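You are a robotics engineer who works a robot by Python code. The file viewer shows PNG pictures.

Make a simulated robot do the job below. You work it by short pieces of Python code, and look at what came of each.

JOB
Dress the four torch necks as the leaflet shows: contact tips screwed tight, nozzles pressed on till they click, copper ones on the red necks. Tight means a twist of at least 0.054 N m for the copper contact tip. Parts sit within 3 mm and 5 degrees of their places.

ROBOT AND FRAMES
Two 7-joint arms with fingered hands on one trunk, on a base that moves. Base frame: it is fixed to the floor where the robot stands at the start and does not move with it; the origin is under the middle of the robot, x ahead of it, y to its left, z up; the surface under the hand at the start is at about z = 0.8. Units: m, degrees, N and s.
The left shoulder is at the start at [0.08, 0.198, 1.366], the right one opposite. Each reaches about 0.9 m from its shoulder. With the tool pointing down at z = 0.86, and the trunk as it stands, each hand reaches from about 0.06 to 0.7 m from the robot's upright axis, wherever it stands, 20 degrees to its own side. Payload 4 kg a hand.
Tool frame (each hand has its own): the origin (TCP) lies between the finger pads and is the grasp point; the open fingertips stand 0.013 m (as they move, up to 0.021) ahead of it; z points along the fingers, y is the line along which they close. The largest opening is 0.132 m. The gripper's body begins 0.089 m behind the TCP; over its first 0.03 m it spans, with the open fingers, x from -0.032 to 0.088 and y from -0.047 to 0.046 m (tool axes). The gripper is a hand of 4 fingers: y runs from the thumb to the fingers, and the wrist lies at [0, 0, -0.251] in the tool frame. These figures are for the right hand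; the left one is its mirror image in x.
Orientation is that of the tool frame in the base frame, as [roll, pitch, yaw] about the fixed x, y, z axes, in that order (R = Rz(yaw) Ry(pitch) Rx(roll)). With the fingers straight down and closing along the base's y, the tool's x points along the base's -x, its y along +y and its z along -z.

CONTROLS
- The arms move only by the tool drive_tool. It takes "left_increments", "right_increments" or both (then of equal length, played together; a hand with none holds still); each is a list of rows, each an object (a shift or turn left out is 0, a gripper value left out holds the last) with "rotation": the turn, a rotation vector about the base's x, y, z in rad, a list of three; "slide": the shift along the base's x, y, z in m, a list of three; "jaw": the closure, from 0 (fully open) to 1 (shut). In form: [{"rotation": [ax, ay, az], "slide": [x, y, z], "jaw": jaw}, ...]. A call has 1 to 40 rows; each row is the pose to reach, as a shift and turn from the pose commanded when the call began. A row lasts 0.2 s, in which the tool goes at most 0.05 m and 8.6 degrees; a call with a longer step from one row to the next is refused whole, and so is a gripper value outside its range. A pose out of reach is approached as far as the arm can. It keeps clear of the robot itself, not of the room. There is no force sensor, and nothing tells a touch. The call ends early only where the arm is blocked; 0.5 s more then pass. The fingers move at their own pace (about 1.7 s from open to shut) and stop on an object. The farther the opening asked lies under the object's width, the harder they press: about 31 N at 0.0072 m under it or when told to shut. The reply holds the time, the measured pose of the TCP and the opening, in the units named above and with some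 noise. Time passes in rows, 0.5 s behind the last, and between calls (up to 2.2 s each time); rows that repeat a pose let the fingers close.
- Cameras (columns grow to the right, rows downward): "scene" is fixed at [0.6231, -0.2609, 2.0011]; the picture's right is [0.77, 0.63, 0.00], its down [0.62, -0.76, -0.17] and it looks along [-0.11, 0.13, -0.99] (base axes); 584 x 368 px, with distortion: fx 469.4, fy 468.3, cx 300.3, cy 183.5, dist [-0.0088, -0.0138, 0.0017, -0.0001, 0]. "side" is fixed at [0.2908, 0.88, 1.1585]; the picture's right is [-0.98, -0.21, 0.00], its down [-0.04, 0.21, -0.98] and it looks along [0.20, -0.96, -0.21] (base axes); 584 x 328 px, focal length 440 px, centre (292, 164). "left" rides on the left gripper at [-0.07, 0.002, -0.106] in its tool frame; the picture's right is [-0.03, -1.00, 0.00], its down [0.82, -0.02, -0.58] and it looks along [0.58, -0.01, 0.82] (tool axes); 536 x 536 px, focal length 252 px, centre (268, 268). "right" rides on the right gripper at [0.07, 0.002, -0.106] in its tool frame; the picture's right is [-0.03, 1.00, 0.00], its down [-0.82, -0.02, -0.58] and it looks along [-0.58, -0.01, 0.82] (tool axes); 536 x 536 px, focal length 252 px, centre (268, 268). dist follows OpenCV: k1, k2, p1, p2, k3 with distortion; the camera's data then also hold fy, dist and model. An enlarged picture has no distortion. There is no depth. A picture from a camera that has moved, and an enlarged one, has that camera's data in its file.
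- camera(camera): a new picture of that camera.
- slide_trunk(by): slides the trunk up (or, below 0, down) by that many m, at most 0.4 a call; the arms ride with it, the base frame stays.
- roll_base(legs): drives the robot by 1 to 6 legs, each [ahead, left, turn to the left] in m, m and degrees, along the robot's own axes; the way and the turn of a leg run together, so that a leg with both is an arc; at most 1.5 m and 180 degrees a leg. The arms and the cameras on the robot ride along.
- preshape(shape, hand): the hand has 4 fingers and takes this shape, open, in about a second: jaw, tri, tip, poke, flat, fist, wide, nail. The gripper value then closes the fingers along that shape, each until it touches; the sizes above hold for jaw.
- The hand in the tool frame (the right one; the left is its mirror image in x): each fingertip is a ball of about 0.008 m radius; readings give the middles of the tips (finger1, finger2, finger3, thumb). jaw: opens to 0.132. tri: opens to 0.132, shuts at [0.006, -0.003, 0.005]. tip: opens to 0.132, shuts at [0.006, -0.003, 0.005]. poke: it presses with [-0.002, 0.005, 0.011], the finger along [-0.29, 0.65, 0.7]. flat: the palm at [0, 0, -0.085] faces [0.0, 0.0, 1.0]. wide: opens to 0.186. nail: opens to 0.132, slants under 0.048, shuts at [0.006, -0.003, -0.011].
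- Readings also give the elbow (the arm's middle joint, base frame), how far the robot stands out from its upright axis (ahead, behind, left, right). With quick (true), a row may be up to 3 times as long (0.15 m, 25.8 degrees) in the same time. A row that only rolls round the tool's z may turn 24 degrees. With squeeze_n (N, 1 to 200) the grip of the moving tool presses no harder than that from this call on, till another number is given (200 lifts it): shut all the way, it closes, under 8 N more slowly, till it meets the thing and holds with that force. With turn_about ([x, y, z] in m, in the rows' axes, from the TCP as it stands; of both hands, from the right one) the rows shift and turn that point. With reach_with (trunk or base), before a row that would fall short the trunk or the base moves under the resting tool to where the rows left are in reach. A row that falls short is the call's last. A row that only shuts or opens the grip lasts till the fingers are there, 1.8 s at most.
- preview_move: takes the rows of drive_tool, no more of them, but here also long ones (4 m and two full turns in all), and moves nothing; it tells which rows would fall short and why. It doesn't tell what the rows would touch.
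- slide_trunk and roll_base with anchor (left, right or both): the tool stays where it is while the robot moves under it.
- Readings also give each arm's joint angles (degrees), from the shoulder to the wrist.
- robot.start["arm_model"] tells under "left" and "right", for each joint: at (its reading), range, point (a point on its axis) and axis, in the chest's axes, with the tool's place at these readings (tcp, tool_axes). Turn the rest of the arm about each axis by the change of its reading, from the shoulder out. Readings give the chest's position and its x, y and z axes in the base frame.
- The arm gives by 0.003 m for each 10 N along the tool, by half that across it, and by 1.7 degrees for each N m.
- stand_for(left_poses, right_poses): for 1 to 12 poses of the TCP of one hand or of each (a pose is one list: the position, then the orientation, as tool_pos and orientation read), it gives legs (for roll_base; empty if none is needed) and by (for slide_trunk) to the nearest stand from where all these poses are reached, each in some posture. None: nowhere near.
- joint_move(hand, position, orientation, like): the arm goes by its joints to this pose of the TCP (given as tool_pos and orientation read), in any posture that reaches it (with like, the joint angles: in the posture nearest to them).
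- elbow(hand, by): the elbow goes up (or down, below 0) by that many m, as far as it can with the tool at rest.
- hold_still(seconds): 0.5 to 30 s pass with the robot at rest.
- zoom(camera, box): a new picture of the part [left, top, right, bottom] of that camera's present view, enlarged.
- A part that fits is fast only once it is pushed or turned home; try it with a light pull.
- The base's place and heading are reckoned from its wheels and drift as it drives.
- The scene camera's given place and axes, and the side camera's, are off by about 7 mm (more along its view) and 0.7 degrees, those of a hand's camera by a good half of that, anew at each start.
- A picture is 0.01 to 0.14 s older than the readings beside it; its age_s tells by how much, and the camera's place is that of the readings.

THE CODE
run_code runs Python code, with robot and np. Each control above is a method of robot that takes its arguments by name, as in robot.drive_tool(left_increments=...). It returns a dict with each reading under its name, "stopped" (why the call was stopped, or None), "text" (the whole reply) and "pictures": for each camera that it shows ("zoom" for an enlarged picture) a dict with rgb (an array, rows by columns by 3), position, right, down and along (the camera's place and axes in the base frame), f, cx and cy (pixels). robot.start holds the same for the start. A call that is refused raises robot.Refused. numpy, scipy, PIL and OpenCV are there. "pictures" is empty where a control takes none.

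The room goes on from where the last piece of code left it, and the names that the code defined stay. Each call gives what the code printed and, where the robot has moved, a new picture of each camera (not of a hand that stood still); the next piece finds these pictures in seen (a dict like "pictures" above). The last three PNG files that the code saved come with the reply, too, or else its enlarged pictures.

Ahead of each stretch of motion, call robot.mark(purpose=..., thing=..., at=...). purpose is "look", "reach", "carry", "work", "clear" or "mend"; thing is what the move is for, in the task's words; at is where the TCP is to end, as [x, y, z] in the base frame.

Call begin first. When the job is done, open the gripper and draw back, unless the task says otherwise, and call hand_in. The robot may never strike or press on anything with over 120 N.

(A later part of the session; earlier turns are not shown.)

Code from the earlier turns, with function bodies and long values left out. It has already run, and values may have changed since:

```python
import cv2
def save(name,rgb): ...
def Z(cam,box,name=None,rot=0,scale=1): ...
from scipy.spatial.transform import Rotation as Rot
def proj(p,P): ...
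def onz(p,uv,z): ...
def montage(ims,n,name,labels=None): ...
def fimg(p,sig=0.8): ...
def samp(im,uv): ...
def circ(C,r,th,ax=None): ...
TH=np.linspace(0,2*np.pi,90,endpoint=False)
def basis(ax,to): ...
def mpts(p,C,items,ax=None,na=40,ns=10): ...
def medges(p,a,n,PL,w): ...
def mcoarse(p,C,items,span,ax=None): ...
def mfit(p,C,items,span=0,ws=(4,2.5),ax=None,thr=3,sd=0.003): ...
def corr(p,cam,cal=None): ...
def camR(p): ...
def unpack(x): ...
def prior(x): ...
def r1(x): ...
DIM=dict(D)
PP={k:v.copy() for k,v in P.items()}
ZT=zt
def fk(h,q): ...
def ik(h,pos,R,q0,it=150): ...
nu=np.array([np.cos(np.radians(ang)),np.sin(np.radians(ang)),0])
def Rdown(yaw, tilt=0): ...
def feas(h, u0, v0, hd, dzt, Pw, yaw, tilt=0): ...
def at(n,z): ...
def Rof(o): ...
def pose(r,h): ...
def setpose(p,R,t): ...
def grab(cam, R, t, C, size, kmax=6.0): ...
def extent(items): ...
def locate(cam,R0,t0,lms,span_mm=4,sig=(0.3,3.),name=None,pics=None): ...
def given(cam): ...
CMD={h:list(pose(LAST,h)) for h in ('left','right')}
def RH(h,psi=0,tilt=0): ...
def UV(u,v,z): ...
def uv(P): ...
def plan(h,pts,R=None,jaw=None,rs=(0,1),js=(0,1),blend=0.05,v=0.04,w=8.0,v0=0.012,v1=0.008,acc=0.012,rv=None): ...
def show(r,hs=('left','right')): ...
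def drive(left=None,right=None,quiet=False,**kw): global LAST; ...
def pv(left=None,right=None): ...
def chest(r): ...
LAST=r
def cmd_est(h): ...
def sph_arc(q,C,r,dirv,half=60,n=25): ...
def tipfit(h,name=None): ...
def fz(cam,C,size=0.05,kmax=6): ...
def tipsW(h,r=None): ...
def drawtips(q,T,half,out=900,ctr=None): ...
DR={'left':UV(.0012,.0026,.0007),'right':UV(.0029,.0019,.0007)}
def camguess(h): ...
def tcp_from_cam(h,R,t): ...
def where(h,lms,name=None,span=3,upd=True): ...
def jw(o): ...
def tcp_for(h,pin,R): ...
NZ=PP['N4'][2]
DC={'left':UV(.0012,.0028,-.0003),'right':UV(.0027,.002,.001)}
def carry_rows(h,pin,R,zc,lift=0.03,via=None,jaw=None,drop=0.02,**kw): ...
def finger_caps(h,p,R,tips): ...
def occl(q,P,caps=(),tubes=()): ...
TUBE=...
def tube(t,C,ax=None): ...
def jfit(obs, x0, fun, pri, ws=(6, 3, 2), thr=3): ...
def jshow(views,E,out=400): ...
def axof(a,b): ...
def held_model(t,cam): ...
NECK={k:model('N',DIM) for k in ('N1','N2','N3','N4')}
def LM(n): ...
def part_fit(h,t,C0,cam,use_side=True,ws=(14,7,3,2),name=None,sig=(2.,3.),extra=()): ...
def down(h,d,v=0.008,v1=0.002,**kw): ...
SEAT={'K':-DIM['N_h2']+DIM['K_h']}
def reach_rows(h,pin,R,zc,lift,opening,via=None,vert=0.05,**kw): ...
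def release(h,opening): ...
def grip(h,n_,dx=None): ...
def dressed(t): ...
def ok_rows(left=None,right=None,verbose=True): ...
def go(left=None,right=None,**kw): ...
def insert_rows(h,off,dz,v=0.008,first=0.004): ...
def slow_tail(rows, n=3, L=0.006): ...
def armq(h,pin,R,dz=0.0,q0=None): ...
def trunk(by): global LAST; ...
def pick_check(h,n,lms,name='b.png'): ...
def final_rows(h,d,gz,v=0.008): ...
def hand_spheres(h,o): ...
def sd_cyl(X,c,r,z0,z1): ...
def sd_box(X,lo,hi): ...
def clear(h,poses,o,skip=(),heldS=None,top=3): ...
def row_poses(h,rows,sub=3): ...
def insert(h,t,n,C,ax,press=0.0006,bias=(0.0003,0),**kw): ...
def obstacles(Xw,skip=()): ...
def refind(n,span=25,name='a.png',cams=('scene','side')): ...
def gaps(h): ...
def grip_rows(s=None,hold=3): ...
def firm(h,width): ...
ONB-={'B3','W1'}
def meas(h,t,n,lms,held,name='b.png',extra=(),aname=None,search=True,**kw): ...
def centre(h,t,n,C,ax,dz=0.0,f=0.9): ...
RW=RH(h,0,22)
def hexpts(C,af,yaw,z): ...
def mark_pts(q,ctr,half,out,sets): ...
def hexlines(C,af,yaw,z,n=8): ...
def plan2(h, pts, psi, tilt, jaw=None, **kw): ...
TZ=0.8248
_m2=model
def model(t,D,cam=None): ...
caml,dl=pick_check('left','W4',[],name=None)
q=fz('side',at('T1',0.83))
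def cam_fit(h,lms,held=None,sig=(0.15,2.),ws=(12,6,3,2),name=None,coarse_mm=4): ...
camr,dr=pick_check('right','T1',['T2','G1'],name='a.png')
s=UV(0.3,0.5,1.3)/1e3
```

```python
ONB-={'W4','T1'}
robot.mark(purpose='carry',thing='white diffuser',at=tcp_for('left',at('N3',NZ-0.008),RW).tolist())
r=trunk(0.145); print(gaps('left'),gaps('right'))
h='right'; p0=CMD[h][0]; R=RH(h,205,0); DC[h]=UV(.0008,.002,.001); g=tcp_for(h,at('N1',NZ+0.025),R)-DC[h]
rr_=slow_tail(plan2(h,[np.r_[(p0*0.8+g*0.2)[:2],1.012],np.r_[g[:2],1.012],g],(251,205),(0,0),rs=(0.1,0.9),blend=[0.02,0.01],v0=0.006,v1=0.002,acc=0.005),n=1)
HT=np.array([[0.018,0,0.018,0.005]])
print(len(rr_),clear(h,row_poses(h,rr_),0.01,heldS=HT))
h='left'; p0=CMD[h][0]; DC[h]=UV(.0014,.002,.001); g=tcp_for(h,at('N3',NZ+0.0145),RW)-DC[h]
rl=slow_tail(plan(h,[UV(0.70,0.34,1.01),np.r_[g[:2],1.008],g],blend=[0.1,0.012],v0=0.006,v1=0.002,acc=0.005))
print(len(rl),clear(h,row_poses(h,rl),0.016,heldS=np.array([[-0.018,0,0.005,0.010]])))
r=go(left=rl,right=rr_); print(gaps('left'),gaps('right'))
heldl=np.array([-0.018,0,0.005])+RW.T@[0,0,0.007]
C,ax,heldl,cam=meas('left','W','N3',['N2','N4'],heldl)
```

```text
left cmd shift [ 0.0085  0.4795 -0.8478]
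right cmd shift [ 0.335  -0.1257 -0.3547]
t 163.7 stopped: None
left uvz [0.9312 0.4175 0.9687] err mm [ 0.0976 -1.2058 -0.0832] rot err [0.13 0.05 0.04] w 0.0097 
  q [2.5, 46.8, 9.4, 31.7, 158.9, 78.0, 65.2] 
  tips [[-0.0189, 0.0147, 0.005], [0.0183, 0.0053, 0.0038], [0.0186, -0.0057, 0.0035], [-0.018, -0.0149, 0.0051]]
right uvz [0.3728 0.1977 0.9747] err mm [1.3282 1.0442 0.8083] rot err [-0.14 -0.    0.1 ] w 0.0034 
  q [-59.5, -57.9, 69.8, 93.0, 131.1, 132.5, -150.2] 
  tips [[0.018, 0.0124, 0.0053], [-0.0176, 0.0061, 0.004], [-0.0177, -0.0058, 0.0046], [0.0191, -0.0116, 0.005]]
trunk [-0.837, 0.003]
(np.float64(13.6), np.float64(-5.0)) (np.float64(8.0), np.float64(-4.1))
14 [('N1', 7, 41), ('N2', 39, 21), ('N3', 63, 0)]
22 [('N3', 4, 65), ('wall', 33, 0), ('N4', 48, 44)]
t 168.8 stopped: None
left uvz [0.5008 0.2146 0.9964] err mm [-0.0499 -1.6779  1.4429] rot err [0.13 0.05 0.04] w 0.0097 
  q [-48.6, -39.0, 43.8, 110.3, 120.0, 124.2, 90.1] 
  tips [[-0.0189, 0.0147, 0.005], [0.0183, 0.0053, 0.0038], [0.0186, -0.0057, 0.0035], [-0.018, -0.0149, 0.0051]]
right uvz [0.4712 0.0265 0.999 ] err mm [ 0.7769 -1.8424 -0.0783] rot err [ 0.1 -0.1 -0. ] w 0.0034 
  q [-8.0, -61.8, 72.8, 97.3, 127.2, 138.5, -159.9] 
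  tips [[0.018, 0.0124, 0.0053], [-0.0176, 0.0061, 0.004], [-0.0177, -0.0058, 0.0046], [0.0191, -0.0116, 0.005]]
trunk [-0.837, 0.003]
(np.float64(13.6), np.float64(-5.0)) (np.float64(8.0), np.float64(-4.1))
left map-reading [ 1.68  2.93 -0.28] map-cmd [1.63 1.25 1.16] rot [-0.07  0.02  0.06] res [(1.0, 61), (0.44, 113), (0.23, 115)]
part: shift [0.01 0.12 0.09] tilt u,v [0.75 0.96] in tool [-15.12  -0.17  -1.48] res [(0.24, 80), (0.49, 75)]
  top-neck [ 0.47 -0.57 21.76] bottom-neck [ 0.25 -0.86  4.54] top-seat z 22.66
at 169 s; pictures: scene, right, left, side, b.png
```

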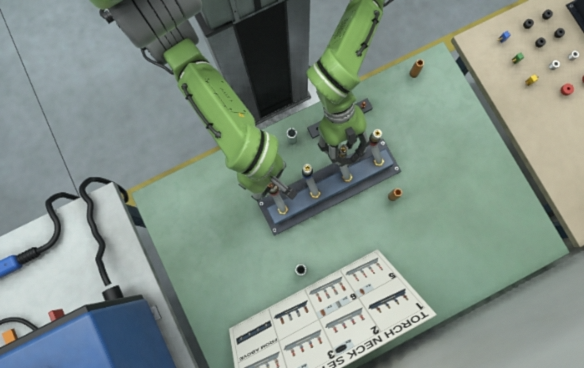

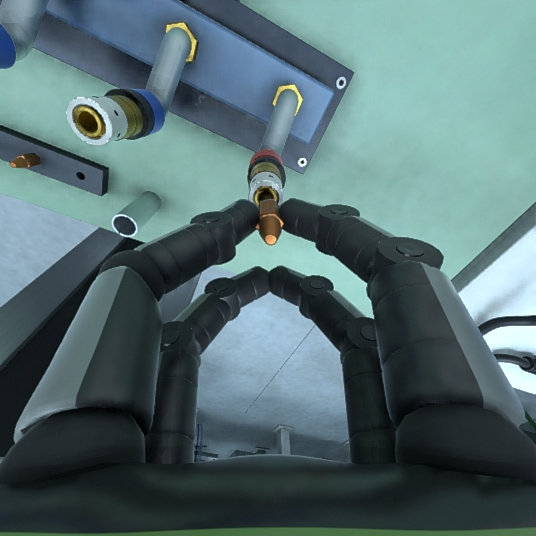

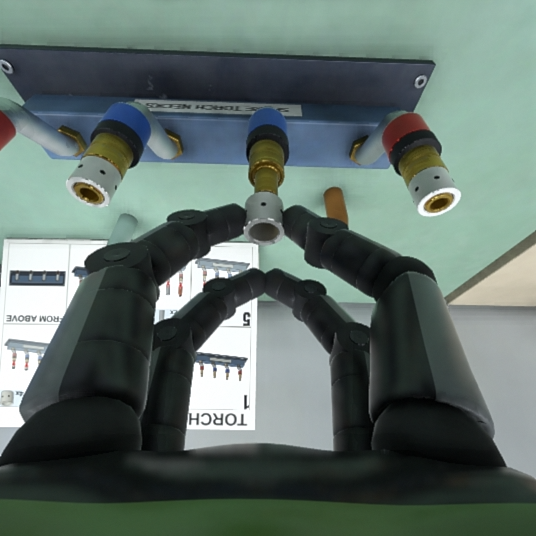

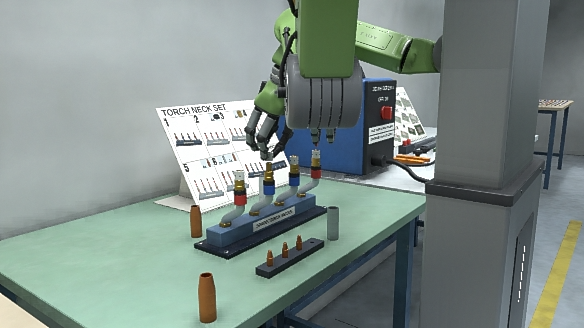

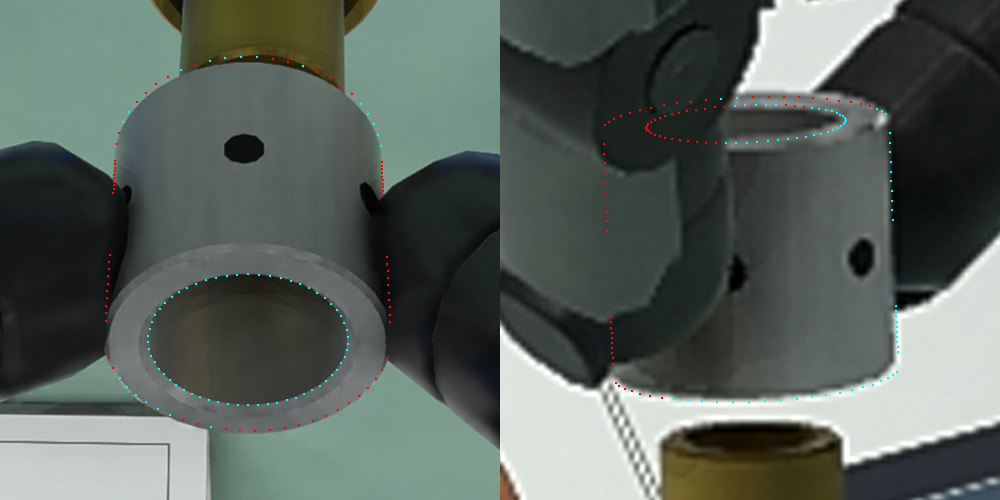

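```python
off=C-ax*0.015-PP['N3']
r=go(left=insert_rows('left',off,NZ+SEAT['W']-C[2]-0.0003,first=0.001,v=0.005))
C,ax,heldl,cam=meas('left','W','N3',['N2','N4'],heldl,search=False)
assert C[2]-NZ-SEAT['W']<0.003
NECK['N3']=dressed('W')
h='left'; p0=CMD[h][0]; g=UV(0.64,0.50,1.0)
rl=plan2(h,[np.r_[p0[:2],1.012],UV(0.58,0.30,1.012),g],(0,0),(22,10),rs=(0.1,0.9),blend=[0.012,0.06],v0=0.008,v1=0.003,acc=0.005)
print(len(rl),clear(h,row_poses(h,rl),0.034))
robot.mark(purpose='clear',thing='white diffuser',at=g.tolist())
release('left',0.034); r=go(left=rl)
q=fz('side',at('N1',NZ+0.01)); save('a.png',cv2.resize(q['rgb'],None,fx=2,fy=2,interpolation=cv2.INTER_CUBIC))
Z('right',[215,150,325,260],'c.png',scale=1.5)
```

```text
t 170.5 stopped: None
left uvz [0.4995 0.2172 0.9745] err mm [-1.076   0.0914  2.5001] rot err [0.13 0.05 0.04] w 0.0096 
  q [-48.6, -38.1, 39.5, 110.1, 123.3, 118.9, 94.2] 
  tips [[-0.0189, 0.0147, 0.005], [0.0183, 0.0053, 0.0038], [0.0186, -0.0057, 0.0035], [-0.018, -0.0149, 0.0051]]
trunk [-0.837, 0.003]
left map-reading [ 1.79  1.61 -1.  ] map-cmd [0.71 1.7  1.5 ] rot [-0.08  0.03  0.03] res [(0.72, 115), (0.31, 80), (0.19, 98)]
part: shift [-0.13 -0.21  0.59] tilt u,v [-1.38  0.75] in tool [-15.02   0.04  -2.07] res [(0.84, 75), (0.43, 79)]
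  top-neck [-0.85  0.49 -0.28] bottom-neck [ -0.43   0.26 -17.49] top-seat z 0.62
15 [('N3', 6, 0), ('N4', 33, 0), ('N2', 35, 0)]
t 176.3 stopped: None
left uvz [0.6399 0.5007 0.9981] err mm [-0.0644  0.6866 -1.9   ] rot err [ 0.08  0.4  -0.22] w 0.0352 
  q [17.4, -19.2, 54.3, 79.8, 133.5, 134.0, 23.9] 
  tips [[-0.0178, 0.0249, 0.0051], [0.0186, 0.0246, 0.0045], [0.0184, -0.0248, 0.0046], [-0.0182, -0.025, 0.0049]]
trunk [-0.837, 0.003]
at 176 s; pictures: scene, left, side, b.png, a.png, c.png
```

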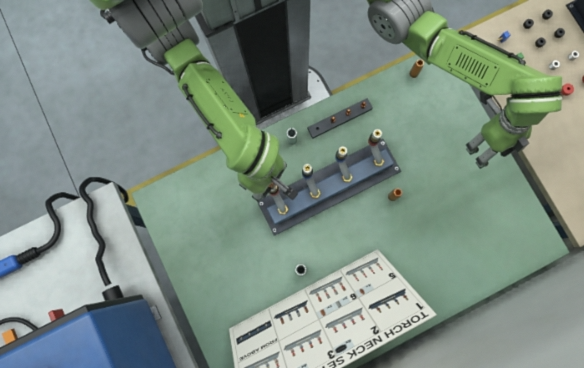

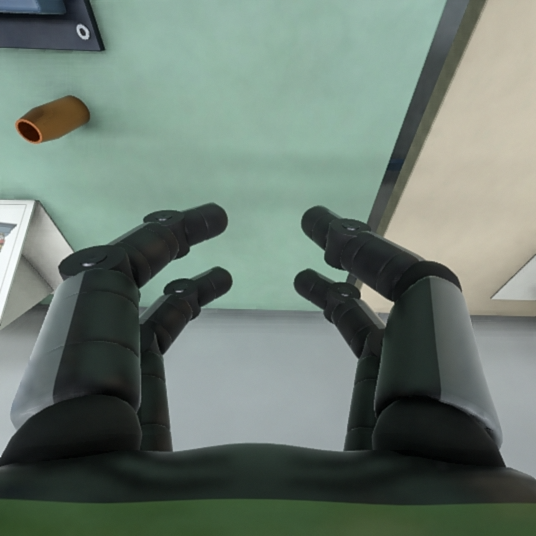

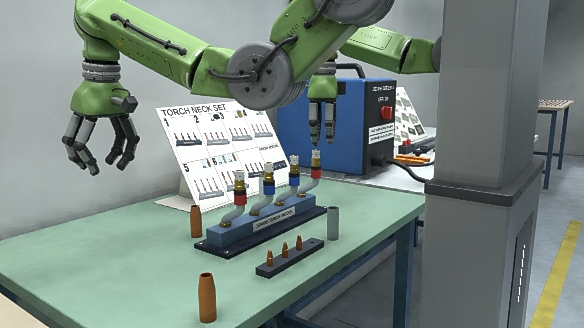

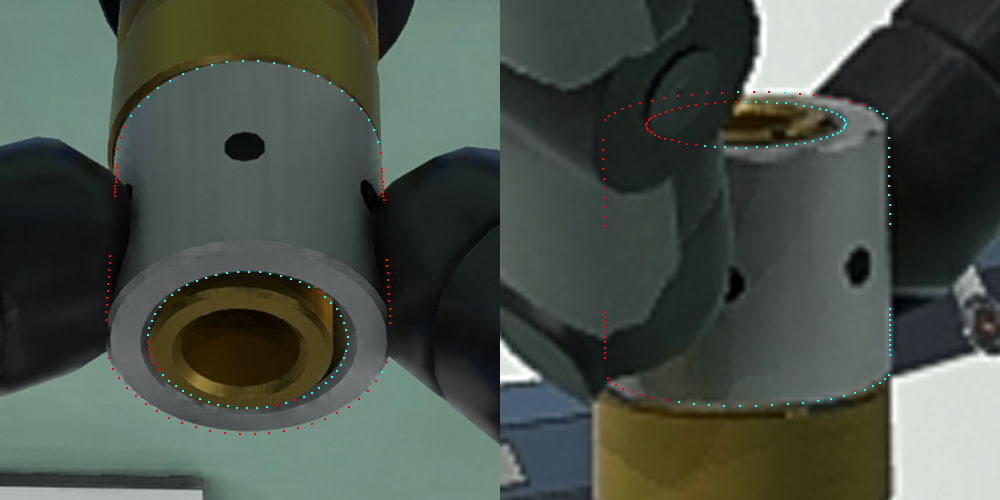

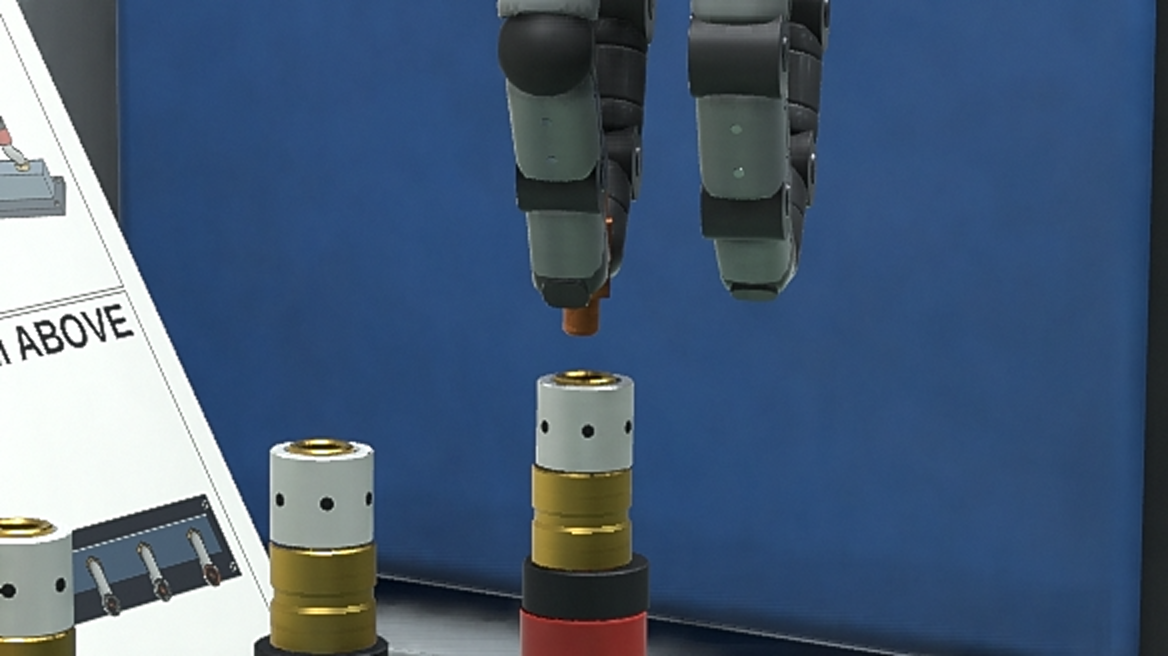

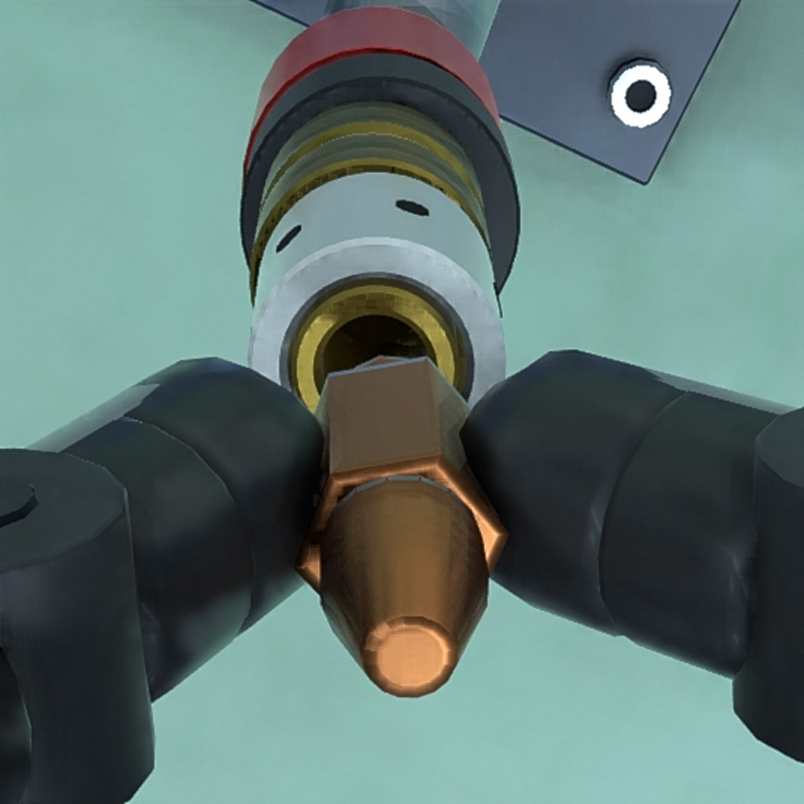

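```python
_mpts=mpts
def mpts(p,C,items,ax=None,na=40,ns=10):
    A=[i for i in items if i[0]!='p']; B=[i for i in items if i[0]=='p']
    out=list(_mpts(p,C,A,ax,na,ns)) if A else [np.zeros((0,2)),np.zeros((0,2)),np.zeros(0),np.zeros(0),np.zeros((0,3))]
    if B:
        e1,e2,e3=basis(ax,nu.copy()); M=np.c_[e1,e2,e3]; s=np.linspace(0.15,0.85,8)
        for j,(_,a,b,o,pol) in enumerate(B):
            P=np.array(C)+(np.array(a)+np.outer(s,np.array(b)-a))@M.T; u=proj(p,P); t=u[-1]-u[0]; t/=np.linalg.norm(t)+1e-9; n=np.array([t[1],-t[0]])
            n*=np.sign((proj(p,P[:1]+1e-5*(M@o))-u[:1])[0]@n)
            out=[np.vstack([out[0],u]),np.vstack([out[1],np.tile(n,(8,1))]),np.r_[out[2],[pol]*8],np.r_[out[3],[100+j]*8],np.vstack([out[4],P])]
    return tuple(out)
_extent=extent
def extent(items):
    A=[i for i in items if i[0]!='p']; return _extent(A+[('c',.0064,i[1][2]) for i in items if i[0]=='p'])
TD=dict(af=.0110,zt=-.0135,zb=-.0295,rt=.0037,ze=-.0375)
def hexv(yaw,k,z,af=None): a=np.radians(yaw+60*k); return np.array([np.cos(a),np.sin(a),0])*(af or TD['af'])/np.sqrt(3)+[0,0,z]
def tip_items(view,yaw,faces):
    if view=='side':
        return [('s',TD['rt'],TD['zb']-.0012,TD['rt'],TD['ze']+.0008,0),('c',TD['rt']-.0003,TD['ze'],-70,70,0),('s',.0027,-.001,.005,-.0083,0),('s',.005,-.009,.005,-.0125,0),('c',.0022,0,120,240,0)]
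    it=[('c',.0021,0,-180,180,-1),('c',.00255,-.0004,115,245,0),('c',.005,-.0087,75,120,0),('c',.005,-.0087,-120,-75,0)]
    for k in faces:
        o=hexv(yaw,k+.5,0); it+=[('p',hexv(yaw,k,TD['zb']),hexv(yaw,k+1,TD['zb']),o,0),('p',hexv(yaw,k,TD['zt']-.0002),hexv(yaw,k+1,TD['zt']-.0002),o,-1)]
    return it
def tip_fit(h,cam,C0,yaw0=None,name='b.png',search=True,extra=(),ws=(8,5,3,2),side=True,sig=(1.5,3.)):
    p,Rt,R,tc=cam; caps=[(A,B,r-0.0012) for A,B,r in finger_caps(h,p,Rt,LAST[h+'_fingertips'])]
    qh=setpose(grab(h,R,tc,C0-[0,0,.016],0.045),R,tc); qs=fz('side',C0-[0,0,.03],0.05)
    d=uv(tc-C0); az=np.degrees(np.arctan2(d[1],d[0]))
    fc=lambda yaw:[k for k in range(6) if np.cos(np.radians(yaw+60*k+30-az))>0.35]
    if search:
        Cc=mcoarse(qh,C0,tip_items('h',0,[]),0.004*qh['f']/0.11); C0=onz(qh,proj(qh,Cc)[0],C0[2])[0]
    if yaw0 is None:
        sc=[]
        for y in np.arange(0,60,2.):
            a,n,PL,ID,P=mpts(qh,C0,[i for i in tip_items('h',y,fc(y)) if i[0]=='p']); e,m=medges(qh,a,n,PL,5); sc.append((np.sqrt(np.maximum(m,0)).mean(),y))
        yaw0=max(sc)[1]
    F_=fc(yaw0); V=[(qh,'h')]+([(qs,'side')] if side else [])
    fun=lambda x:[(q,C0+UV(*x[:3])/1e3,tip_items(v,yaw0+x[5],F_),axof(x[3],x[4])) for q,v in V]
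    x,res,E=jfit([lambda x:(caps,list(extra))]*len(V),np.zeros(6),fun,lambda x:np.r_[x[:3]/sig[0],x[3:5]/sig[1],x[5]/5],ws)
    C=C0+UV(*x[:3])/1e3; ax=axof(x[3],x[4]); yaw=yaw0+x[5]
    print('tip: tilt u,v',x[3:5].round(2),'yaw',round(yaw%60,1),'in tool',(Rt.T@(C-p)*1e3).round(2),'res',res)
    if name: montage(jshow(fun(x),E,600),2,name)
    return C,ax,yaw
def tip_meas(h,n,lms,held,**kw):
    cam=cam_fit(h,[n]+lms,('T',held)); C,ax,yaw=tip_fit(h,cam,cam[0]+cam[1]@held,**kw)
    print('  thread end-neck',(uv(C+ax*TD['ze']-PP[n])*1e3).round(2),'hex foot-neck',(uv(C+ax*TD['zb']-PP[n])*1e3).round(2))
    return C,ax,yaw,cam[1].T@(C-cam[0]),cam
DIM['T_ro']=.0064; DIM['T_ri']=-1; DIM['T_h']=.0375; TUBE['T']=('T_ro','T_ri','T_h')
heldr=np.array([0.018,0.0005,0.005-0.020])
C,ax,yaw,heldr,cam=tip_meas('right','N1',['N2','G1'],heldr)
```

```text
right map-reading [0.94 3.44 1.49] map-cmd [2.13 1.89 1.32] rot [-0.11  0.07 -0.01] res [(0.51, 45), (0.56, 130), (0.31, 130)]
tip: tilt u,v [ 0.7  -1.54] yaw 14.5 in tool [ 17.75   1.39 -15.92] res [(1.06, 106), (0.18, 41)]
  thread end-neck [ 1.23 -0.46  8.75] hex foot-neck [ 1.33 -0.68 16.75]
at 176 s; pictures: b.png
```

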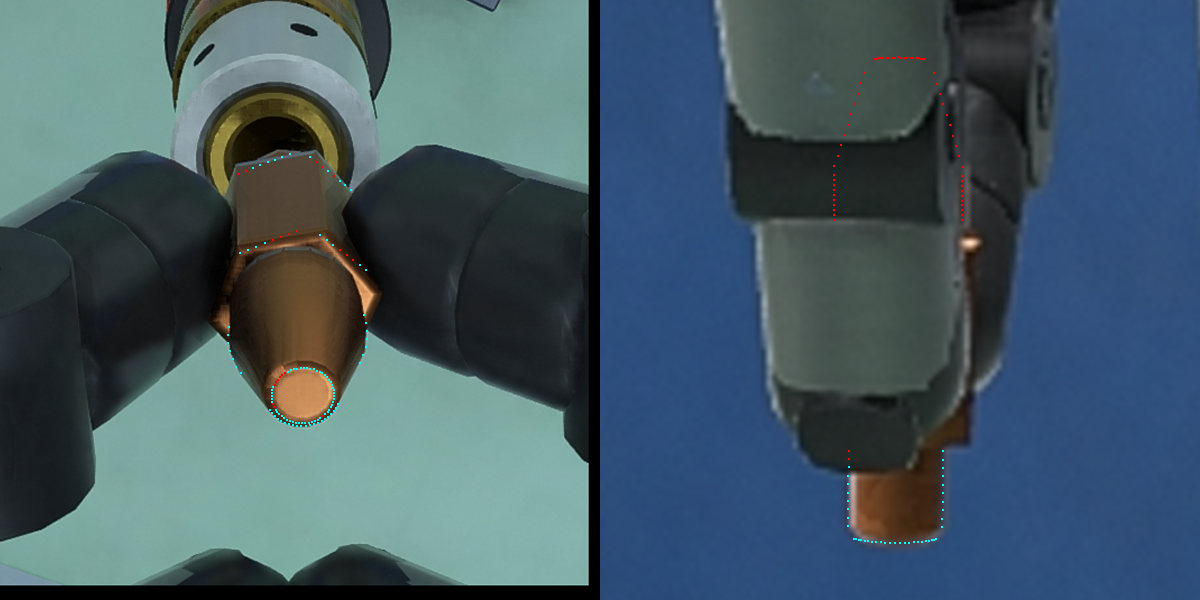

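```python
def tip_fit(h,cam,C0,yaw0=None,name='b.png',search=True,extra=(),ws=(10,6,3,2),side=True,sig=(1.5,3.),ax0=(0,0)):
    p,Rt,R,tc=cam; caps=[(A,B,r-0.0012) for A,B,r in finger_caps(h,p,Rt,LAST[h+'_fingertips'])]
    qh=setpose(grab(h,R,tc,C0-[0,0,.016],0.045),R,tc); qs=fz('side',C0-[0,0,.03],0.05)
    d=uv(tc-C0); az=np.degrees(np.arctan2(d[1],d[0]))
    fc=lambda yaw:[k for k in range(6) if np.cos(np.radians(yaw+60*k+30-az))>0.35]
    if search:
        Cc=mcoarse(qh,C0,tip_items('h',0,[]),0.004*qh['f']/0.11); C0=onz(qh,proj(qh,Cc)[0],C0[2])[0]
    V=[(qh,'h')]+([(qs,'side')] if side else []); out=[]
    for y0 in (np.arange(0,60,7.5) if yaw0 is None else yaw0+np.array([-6,0,6.])):
        F_=fc(y0)
        fun=lambda x,y0=y0,F_=F_:[(q,C0+UV(*x[:3])/1e3,tip_items(v,y0+x[5],F_),axof(x[3],x[4])) for q,v in V]
        x,res,E=jfit([lambda x:(caps,list(extra))]*len(V),np.r_[0,0,0,ax0,0.],fun,lambda x:np.r_[x[:3]/sig[0],x[3:5]/sig[1],x[5]/10],ws)
        q,C,it,ax=fun(x)[0]; a,n,PL,ID,P=mpts(q,C,it,ax); im=fimg(q); g=samp(im,a+1.2*n)-samp(im,a-1.2*n); s=np.sqrt(np.minimum(np.linalg.norm(g,axis=1),60))
        out.append((s[ID>=100].mean()+s[ID<100].mean(),y0,x,res,E,fun))
    out.sort(key=lambda o:-o[0]); sc,y0,x,res,E,fun=out[0]
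    C=C0+UV(*x[:3])/1e3; ax=axof(x[3],x[4]); yaw=y0+x[5]
    print('tip: tilt u,v',x[3:5].round(2),'yaw',round(yaw%60,1),'in tool',(Rt.T@(C-p)*1e3).round(2),'res',res,[(round(o[0],1),round((o[1]+o[2][5])%60)) for o in out[:4]])
    if name: montage(jshow(fun(x),E,600),2,name)
    return C,ax,yaw
C,ax,yaw,heldr,cam=tip_meas('right','N1',['N2','G1'],heldr)
```

```text
right map-reading [0.97 3.37 1.52] map-cmd [2.16 1.82 1.34] rot [-0.09  0.06 -0.02] res [(0.46, 60), (0.57, 131), (0.32, 131)]
tip: tilt u,v [ 0.18 -1.35] yaw 4.1 in tool [ 17.76   1.36 -15.87] res [(0.87, 103), (0.56, 41)] [(np.float32(11.7), 4), (np.float32(11.4), 49), (np.float32(11.3), 59), (np.float32(11.1), 15)]
  thread end-neck [ 1.6  -0.63  8.73] hex foot-neck [ 1.62 -0.82 16.73]
at 176 s; pictures: b.png
```

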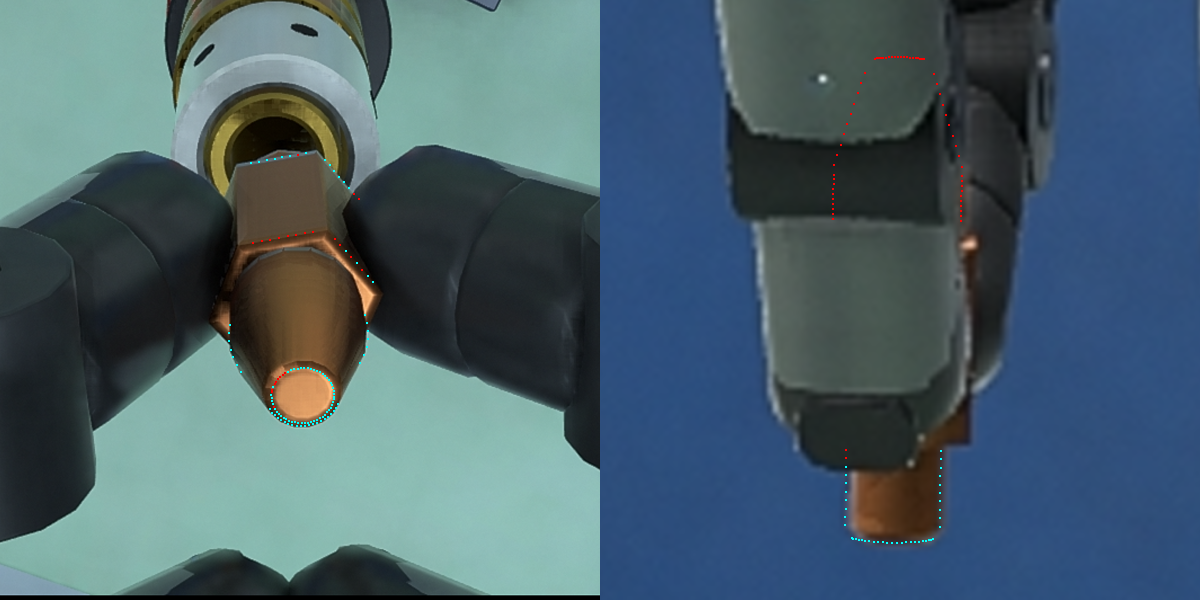

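```python
def tip_centre(h,n,C,ax,zend):
    e=C+ax*TD['ze']-PP[n]; s=np.array([-e[0],-e[1],zend-e[2]])
    return go(**{h:[{'slide':[s[0]*a,s[1]*a,s[2]*b]} for a,b in ((0.5,0.25),(0.9,0.55),(1,0.8),(1,0.95),(1,1))]})
robot.mark(purpose='carry',thing='contact tip',at=(CMD['right'][0]-[0,0,0.013]).tolist())
r=tip_centre('right','N1',C,ax,0.002)
C,ax,yaw,heldr,cam=tip_meas('right','N1',['N2','G1'],heldr,yaw0=yaw,search=False)
```

```text
t 177.8 stopped: None
right uvz [0.4703 0.0296 0.9929] err mm [1.4006 0.6004 0.5495] rot err [ 0.1 -0.1 -0. ] w 0.0032 
  q [-8.4, -61.1, 71.1, 97.5, 128.1, 137.2, -158.5] 
  tips [[0.018, 0.0117, 0.0061], [-0.0176, 0.0061, 0.004], [-0.0177, -0.0058, 0.0046], [0.0191, -0.0116, 0.005]]
trunk [-0.837, 0.003]
right map-reading [1.19 2.2  1.03] map-cmd [2.59 2.8  1.58] rot [-0.13  0.07  0.  ] res [(0.47, 43), (0.62, 130), (0.29, 129)]
tip: tilt u,v [-0.34 -2.  ] yaw 4.0 in tool [ 16.92   1.38 -14.24] res [(1.11, 100), (0.48, 52)] [(np.float32(12.3), 4), (np.float32(12.0), 4), (np.float32(11.9), 2)]
  thread end-neck [0.03 1.04 0.6 ] hex foot-neck [-0.02  0.76  8.6 ]
at 178 s; pictures: scene, right, side, b.png
```

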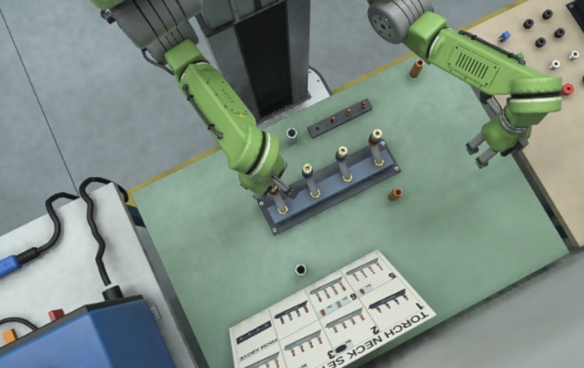

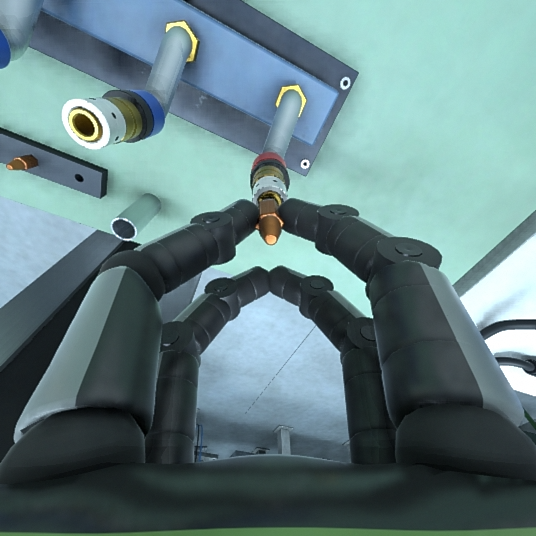

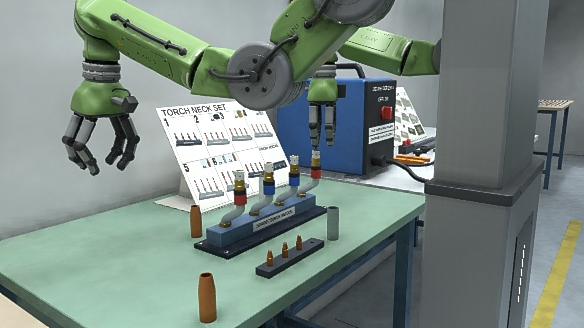

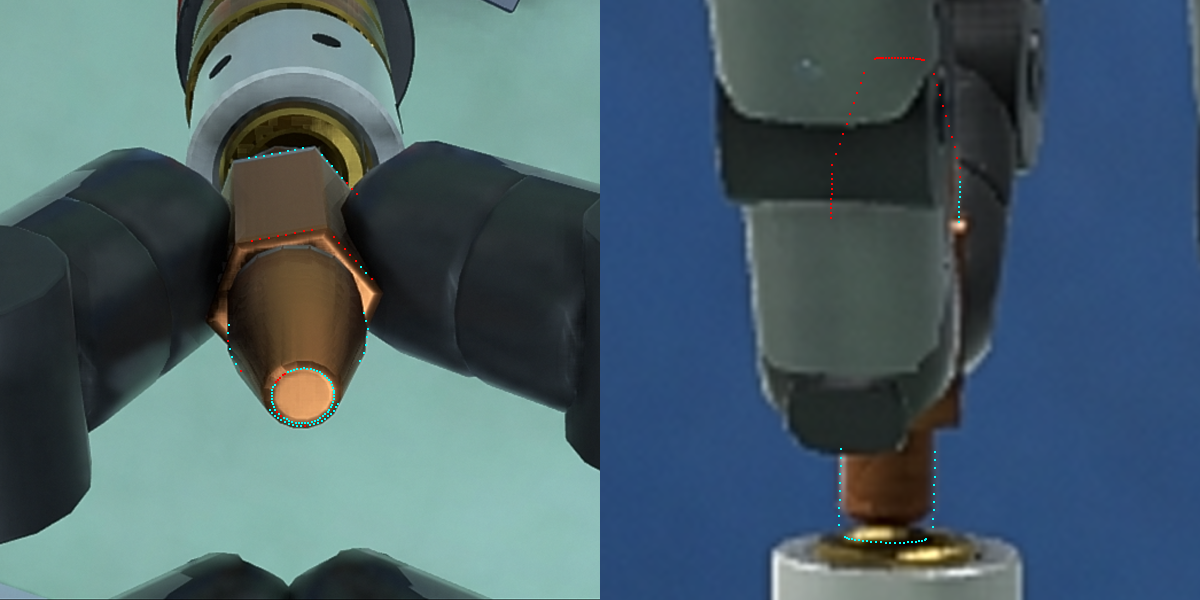

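```python
heldr=np.array([17.76,1.36,-15.87])/1e3; axT=cam[1].T@axof(0.18,-1.35)
def tip_now(h,n,lms,held,axT,pics=True):
    cam=cam_fit(h,[n]+lms,('T',held)); C=cam[0]+cam[1]@held; ax=cam[1]@axT
    print('  if unslipped: thread end-neck',(uv(C+ax*TD['ze']-PP[n])*1e3).round(2),'hex foot',(uv(C+ax*TD['zb']-PP[n])*1e3).round(2),'gaps',gaps(h))
    if pics:
        qh=setpose(grab(h,cam[2],cam[3],C-[0,0,.022],0.05),cam[2],cam[3]); qs=fz('side',at(n,NZ+0.005),0.05)
        L=np.array([at(n,NZ+z*1e-3) for z in range(0,12,2)])
        a=mark_pts(qh,C-[0,0,.022],230,600,[(circ(C,.0021,TH[::3],ax),(0,255,255)),(circ(PP[n],.006,TH[::2]),(255,0,0))])
        b=mark_pts(qs,at(n,NZ+0.008),60,600,[(L,(0,255,0)),(circ(C+ax*TD['zb'],.0037,TH[::3],ax),(0,255,255))])
        save('b.png',np.hstack([a,b]))
    return C,ax,cam
C,ax,cam=tip_now('right','N1',['N2','G1'],heldr,axT,pics=False)
e=C+ax*TD['ze']-PP['N1']; s=np.array([-e[0]*0.9,-e[1]*0.9,-0.0035-e[2]])
r=go(right=[{'slide':[s[0]*a,s[1]*a,s[2]*b]} for a,b in ((0.7,0.05),(1,0.15),(1,0.35),(1,0.55),(1,0.75),(1,0.9),(1,1))])
C,ax,cam=tip_now('right','N1',['N2','G1'],heldr,axT)
```

```text
right map-reading [1.2  2.21 1.03] map-cmd [2.6  2.81 1.58] rot [-0.13  0.07  0.  ] res [(0.49, 44), (0.6, 130), (0.3, 129)]
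  if unslipped: thread end-neck [0.45 0.99 2.22] hex foot [ 0.47  0.8  10.22] gaps (np.float64(7.3), np.float64(-4.1))
t 179.7 stopped: None
right uvz [0.4688 0.0285 0.9882] err mm [0.3347 0.3742 1.5697] rot err [ 0.1 -0.2 -0. ] w 0.003 
  q [-8.3, -60.5, 69.7, 97.8, 129.1, 135.9, -157.7] 
  tips [[0.018, 0.0117, 0.0061], [-0.0176, 0.0061, 0.004], [-0.0177, -0.0058, 0.0046], [0.0189, -0.0114, 0.0048]]
trunk [-0.837, 0.003]
right map-reading [2.42 2.78 0.46] map-cmd [2.75 3.15 2.03] rot [-0.06  0.09  0.03] res [(0.48, 45), (0.58, 129), (0.31, 130)]
  if unslipped: thread end-neck [ 0.27  0.46 -2.99] hex foot [0.27 0.26 5.  ] gaps (np.float64(7.1), np.float64(-4.1))
at 180 s; pictures: scene, right, side, b.png
```

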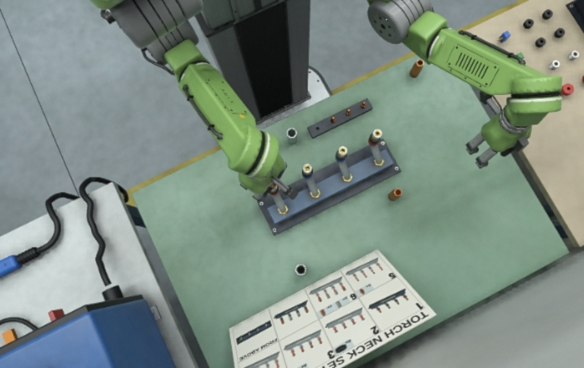

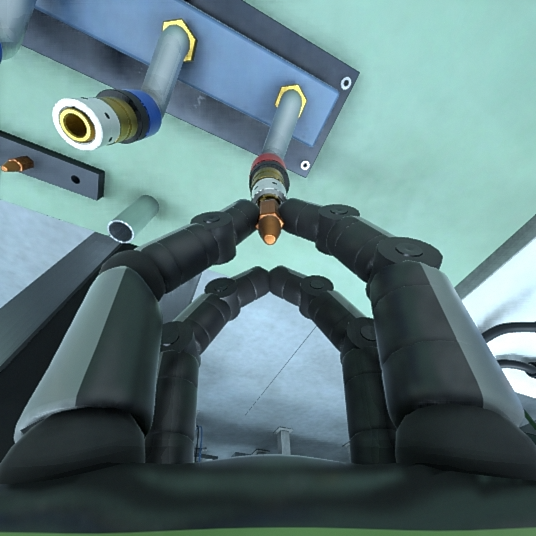

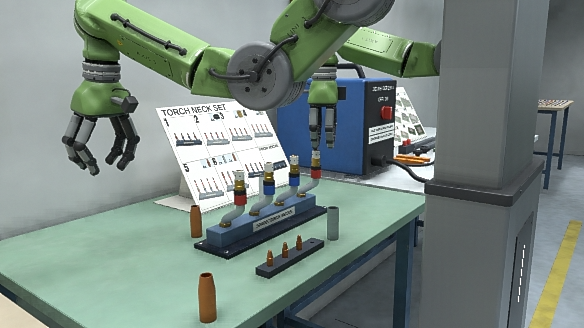

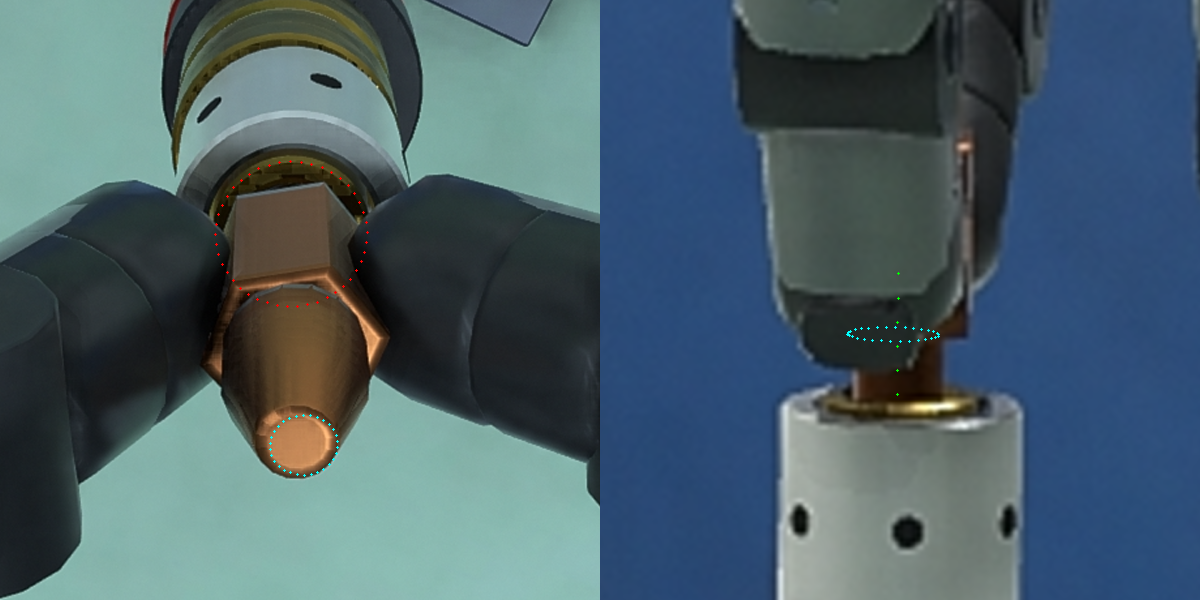

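```python
r=go(right=[{'slide':(UV(-0.0002,-0.0003,-0.003)*b).tolist()} for b in (0.35,0.7,0.9,1)])
C,ax,cam=tip_now('right','N1',['N2','G1'],heldr,axT)
```

```text
t 181.0 stopped: None
right uvz [0.4693 0.0295 0.9869] err mm [1.0599 1.6863 3.2697] rot err [-0.1 -0.5  0.2] w 0.0033 
  q [-8.2, -60.4, 69.3, 98.1, 129.4, 135.4, -157.4] 
  tips [[0.0179, 0.0119, 0.0056], [-0.0176, 0.0061, 0.004], [-0.0177, -0.0058, 0.0046], [0.0177, -0.0099, 0.0056]]
trunk [-0.837, 0.003]
right map-reading [2.14 1.95 1.01] map-cmd [3.2  3.64 4.27] rot [-0.14 -0.11  0.11] res [(0.58, 43), (0.59, 128), (0.31, 130)]
  if unslipped: thread end-neck [ 0.6   0.66 -3.68] hex foot [0.57 0.46 4.32] gaps (np.float64(5.8), np.float64(-4.1))
at 181 s; pictures: scene, side, b.png
```

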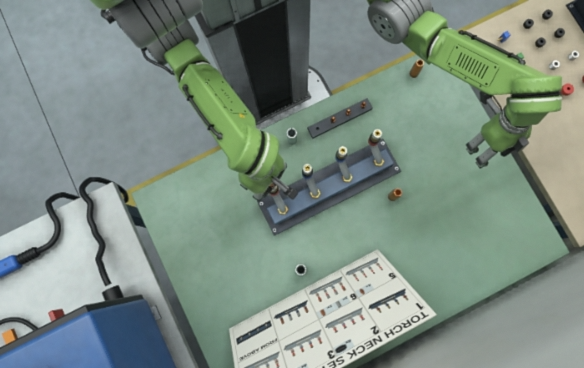

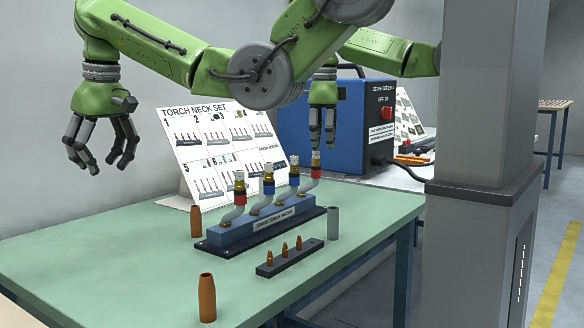

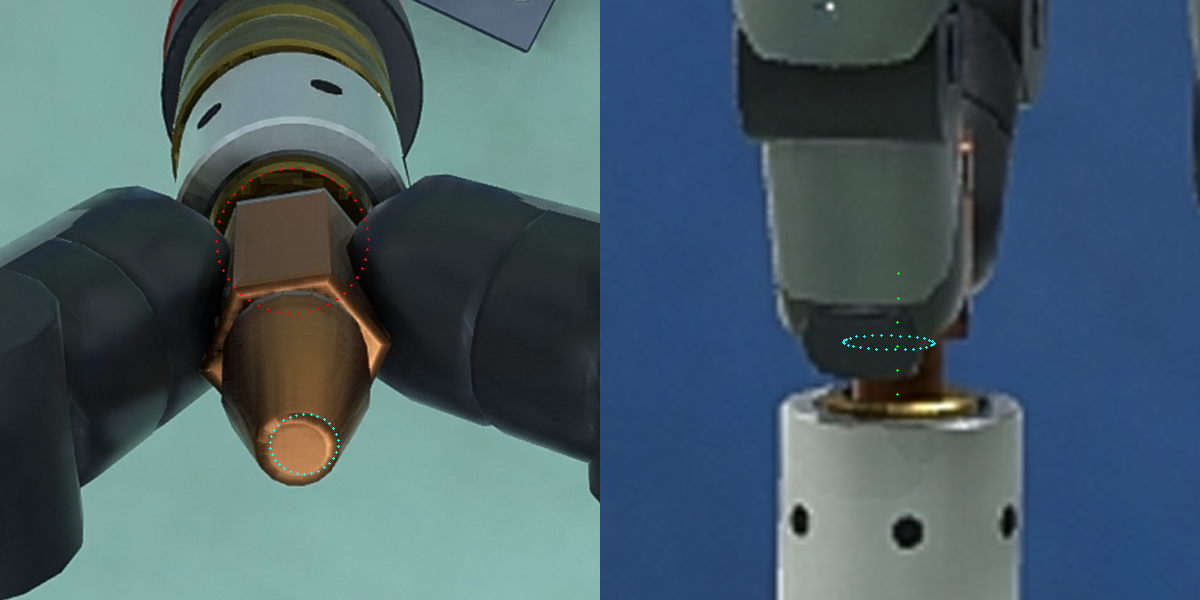

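```python
PSI={'right':205.}
def turn_rows(deg,dz,w=8.4,dxy=(0,0),ramp=True,jaw=None,dz0=0.0):
    n=int(np.ceil(abs(deg)/w))+(2 if ramp else 0); wt=np.ones(n)
    if ramp: wt[0]=wt[-1]=0.35; wt[1]=wt[-2]=0.75
    f=np.cumsum(wt)/wt.sum(); assert abs(deg)*np.diff(np.r_[0,f]).max()<=8.55 or w>8.6
    rows=[{'rotation':[0,0,float(np.radians(deg)*k)],'slide':[float(dxy[0]*k),float(dxy[1]*k),float(dz*k+dz0*min(1,(i+1)/2))]} for i,k in enumerate(f)]
    if jaw is not None: rows[0]['jaw']=jaw
    return rows
def turn(h,deg,dz,pin,squeeze=None,quick=False,**kw):
    ta=(CMD[h][1]@np.r_[pin[:2],0]).tolist(); rows=turn_rows(deg,dz,**kw); k={'turn_about':ta}
    if quick: k['quick']=True
    t=robot.preview_move(**{h+'_increments':rows},turn_about=ta)['text']
    if 'every row is in reach' not in t: raise RuntimeError(t)
    if squeeze: k['squeeze_n']=squeeze
    r=drive(**{h:rows},**k); PSI[h]+=deg
    if r['stopped'] or np.linalg.norm(pose(r,h)[0]-CMD[h][0])>0.01: raise RuntimeError(r['text'])
    return r
robot.mark(purpose='work',thing='contact tip',at=(CMD['right'][0]-[0,0,0.003]).tolist())
pinT=np.array([0.0178,0.0011])
r=turn('right',-120,0.0,pinT,squeeze=15,jaw=1.0,dz0=0.0007)
C,ax,cam=tip_now('right','N1',['N2','G2'],heldr,axT)
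```

```text
t 184.8 stopped: None
right uvz [0.4884 0.0528 0.9862] err mm [0.9211 0.84   1.8697] rot err [-0.31  0.06  0.4 ] w 0.0032 
  q [-13.5, -42.3, 51.4, 104.7, 117.4, 150.6, -44.1] 
  tips [[0.0179, 0.0119, 0.0056], [-0.0177, 0.0045, 0.0041], [-0.018, -0.0051, 0.0049], [0.0177, -0.0099, 0.0056]]
trunk [-0.837, 0.003]
right map-reading [1.37 2.48 0.66] map-cmd [2.29 3.32 2.53] rot [ 0.02  0.13 -0.11] res [(0.32, 44), (0.48, 89), (0.36, 132)]
  if unslipped: thread end-neck [ 0.3  -0.75 -4.74] hex foot [ 0.12 -0.63  3.26] gaps (np.float64(5.8), np.float64(-6.4))
at 185 s; pictures: scene, right, side, b.png
```

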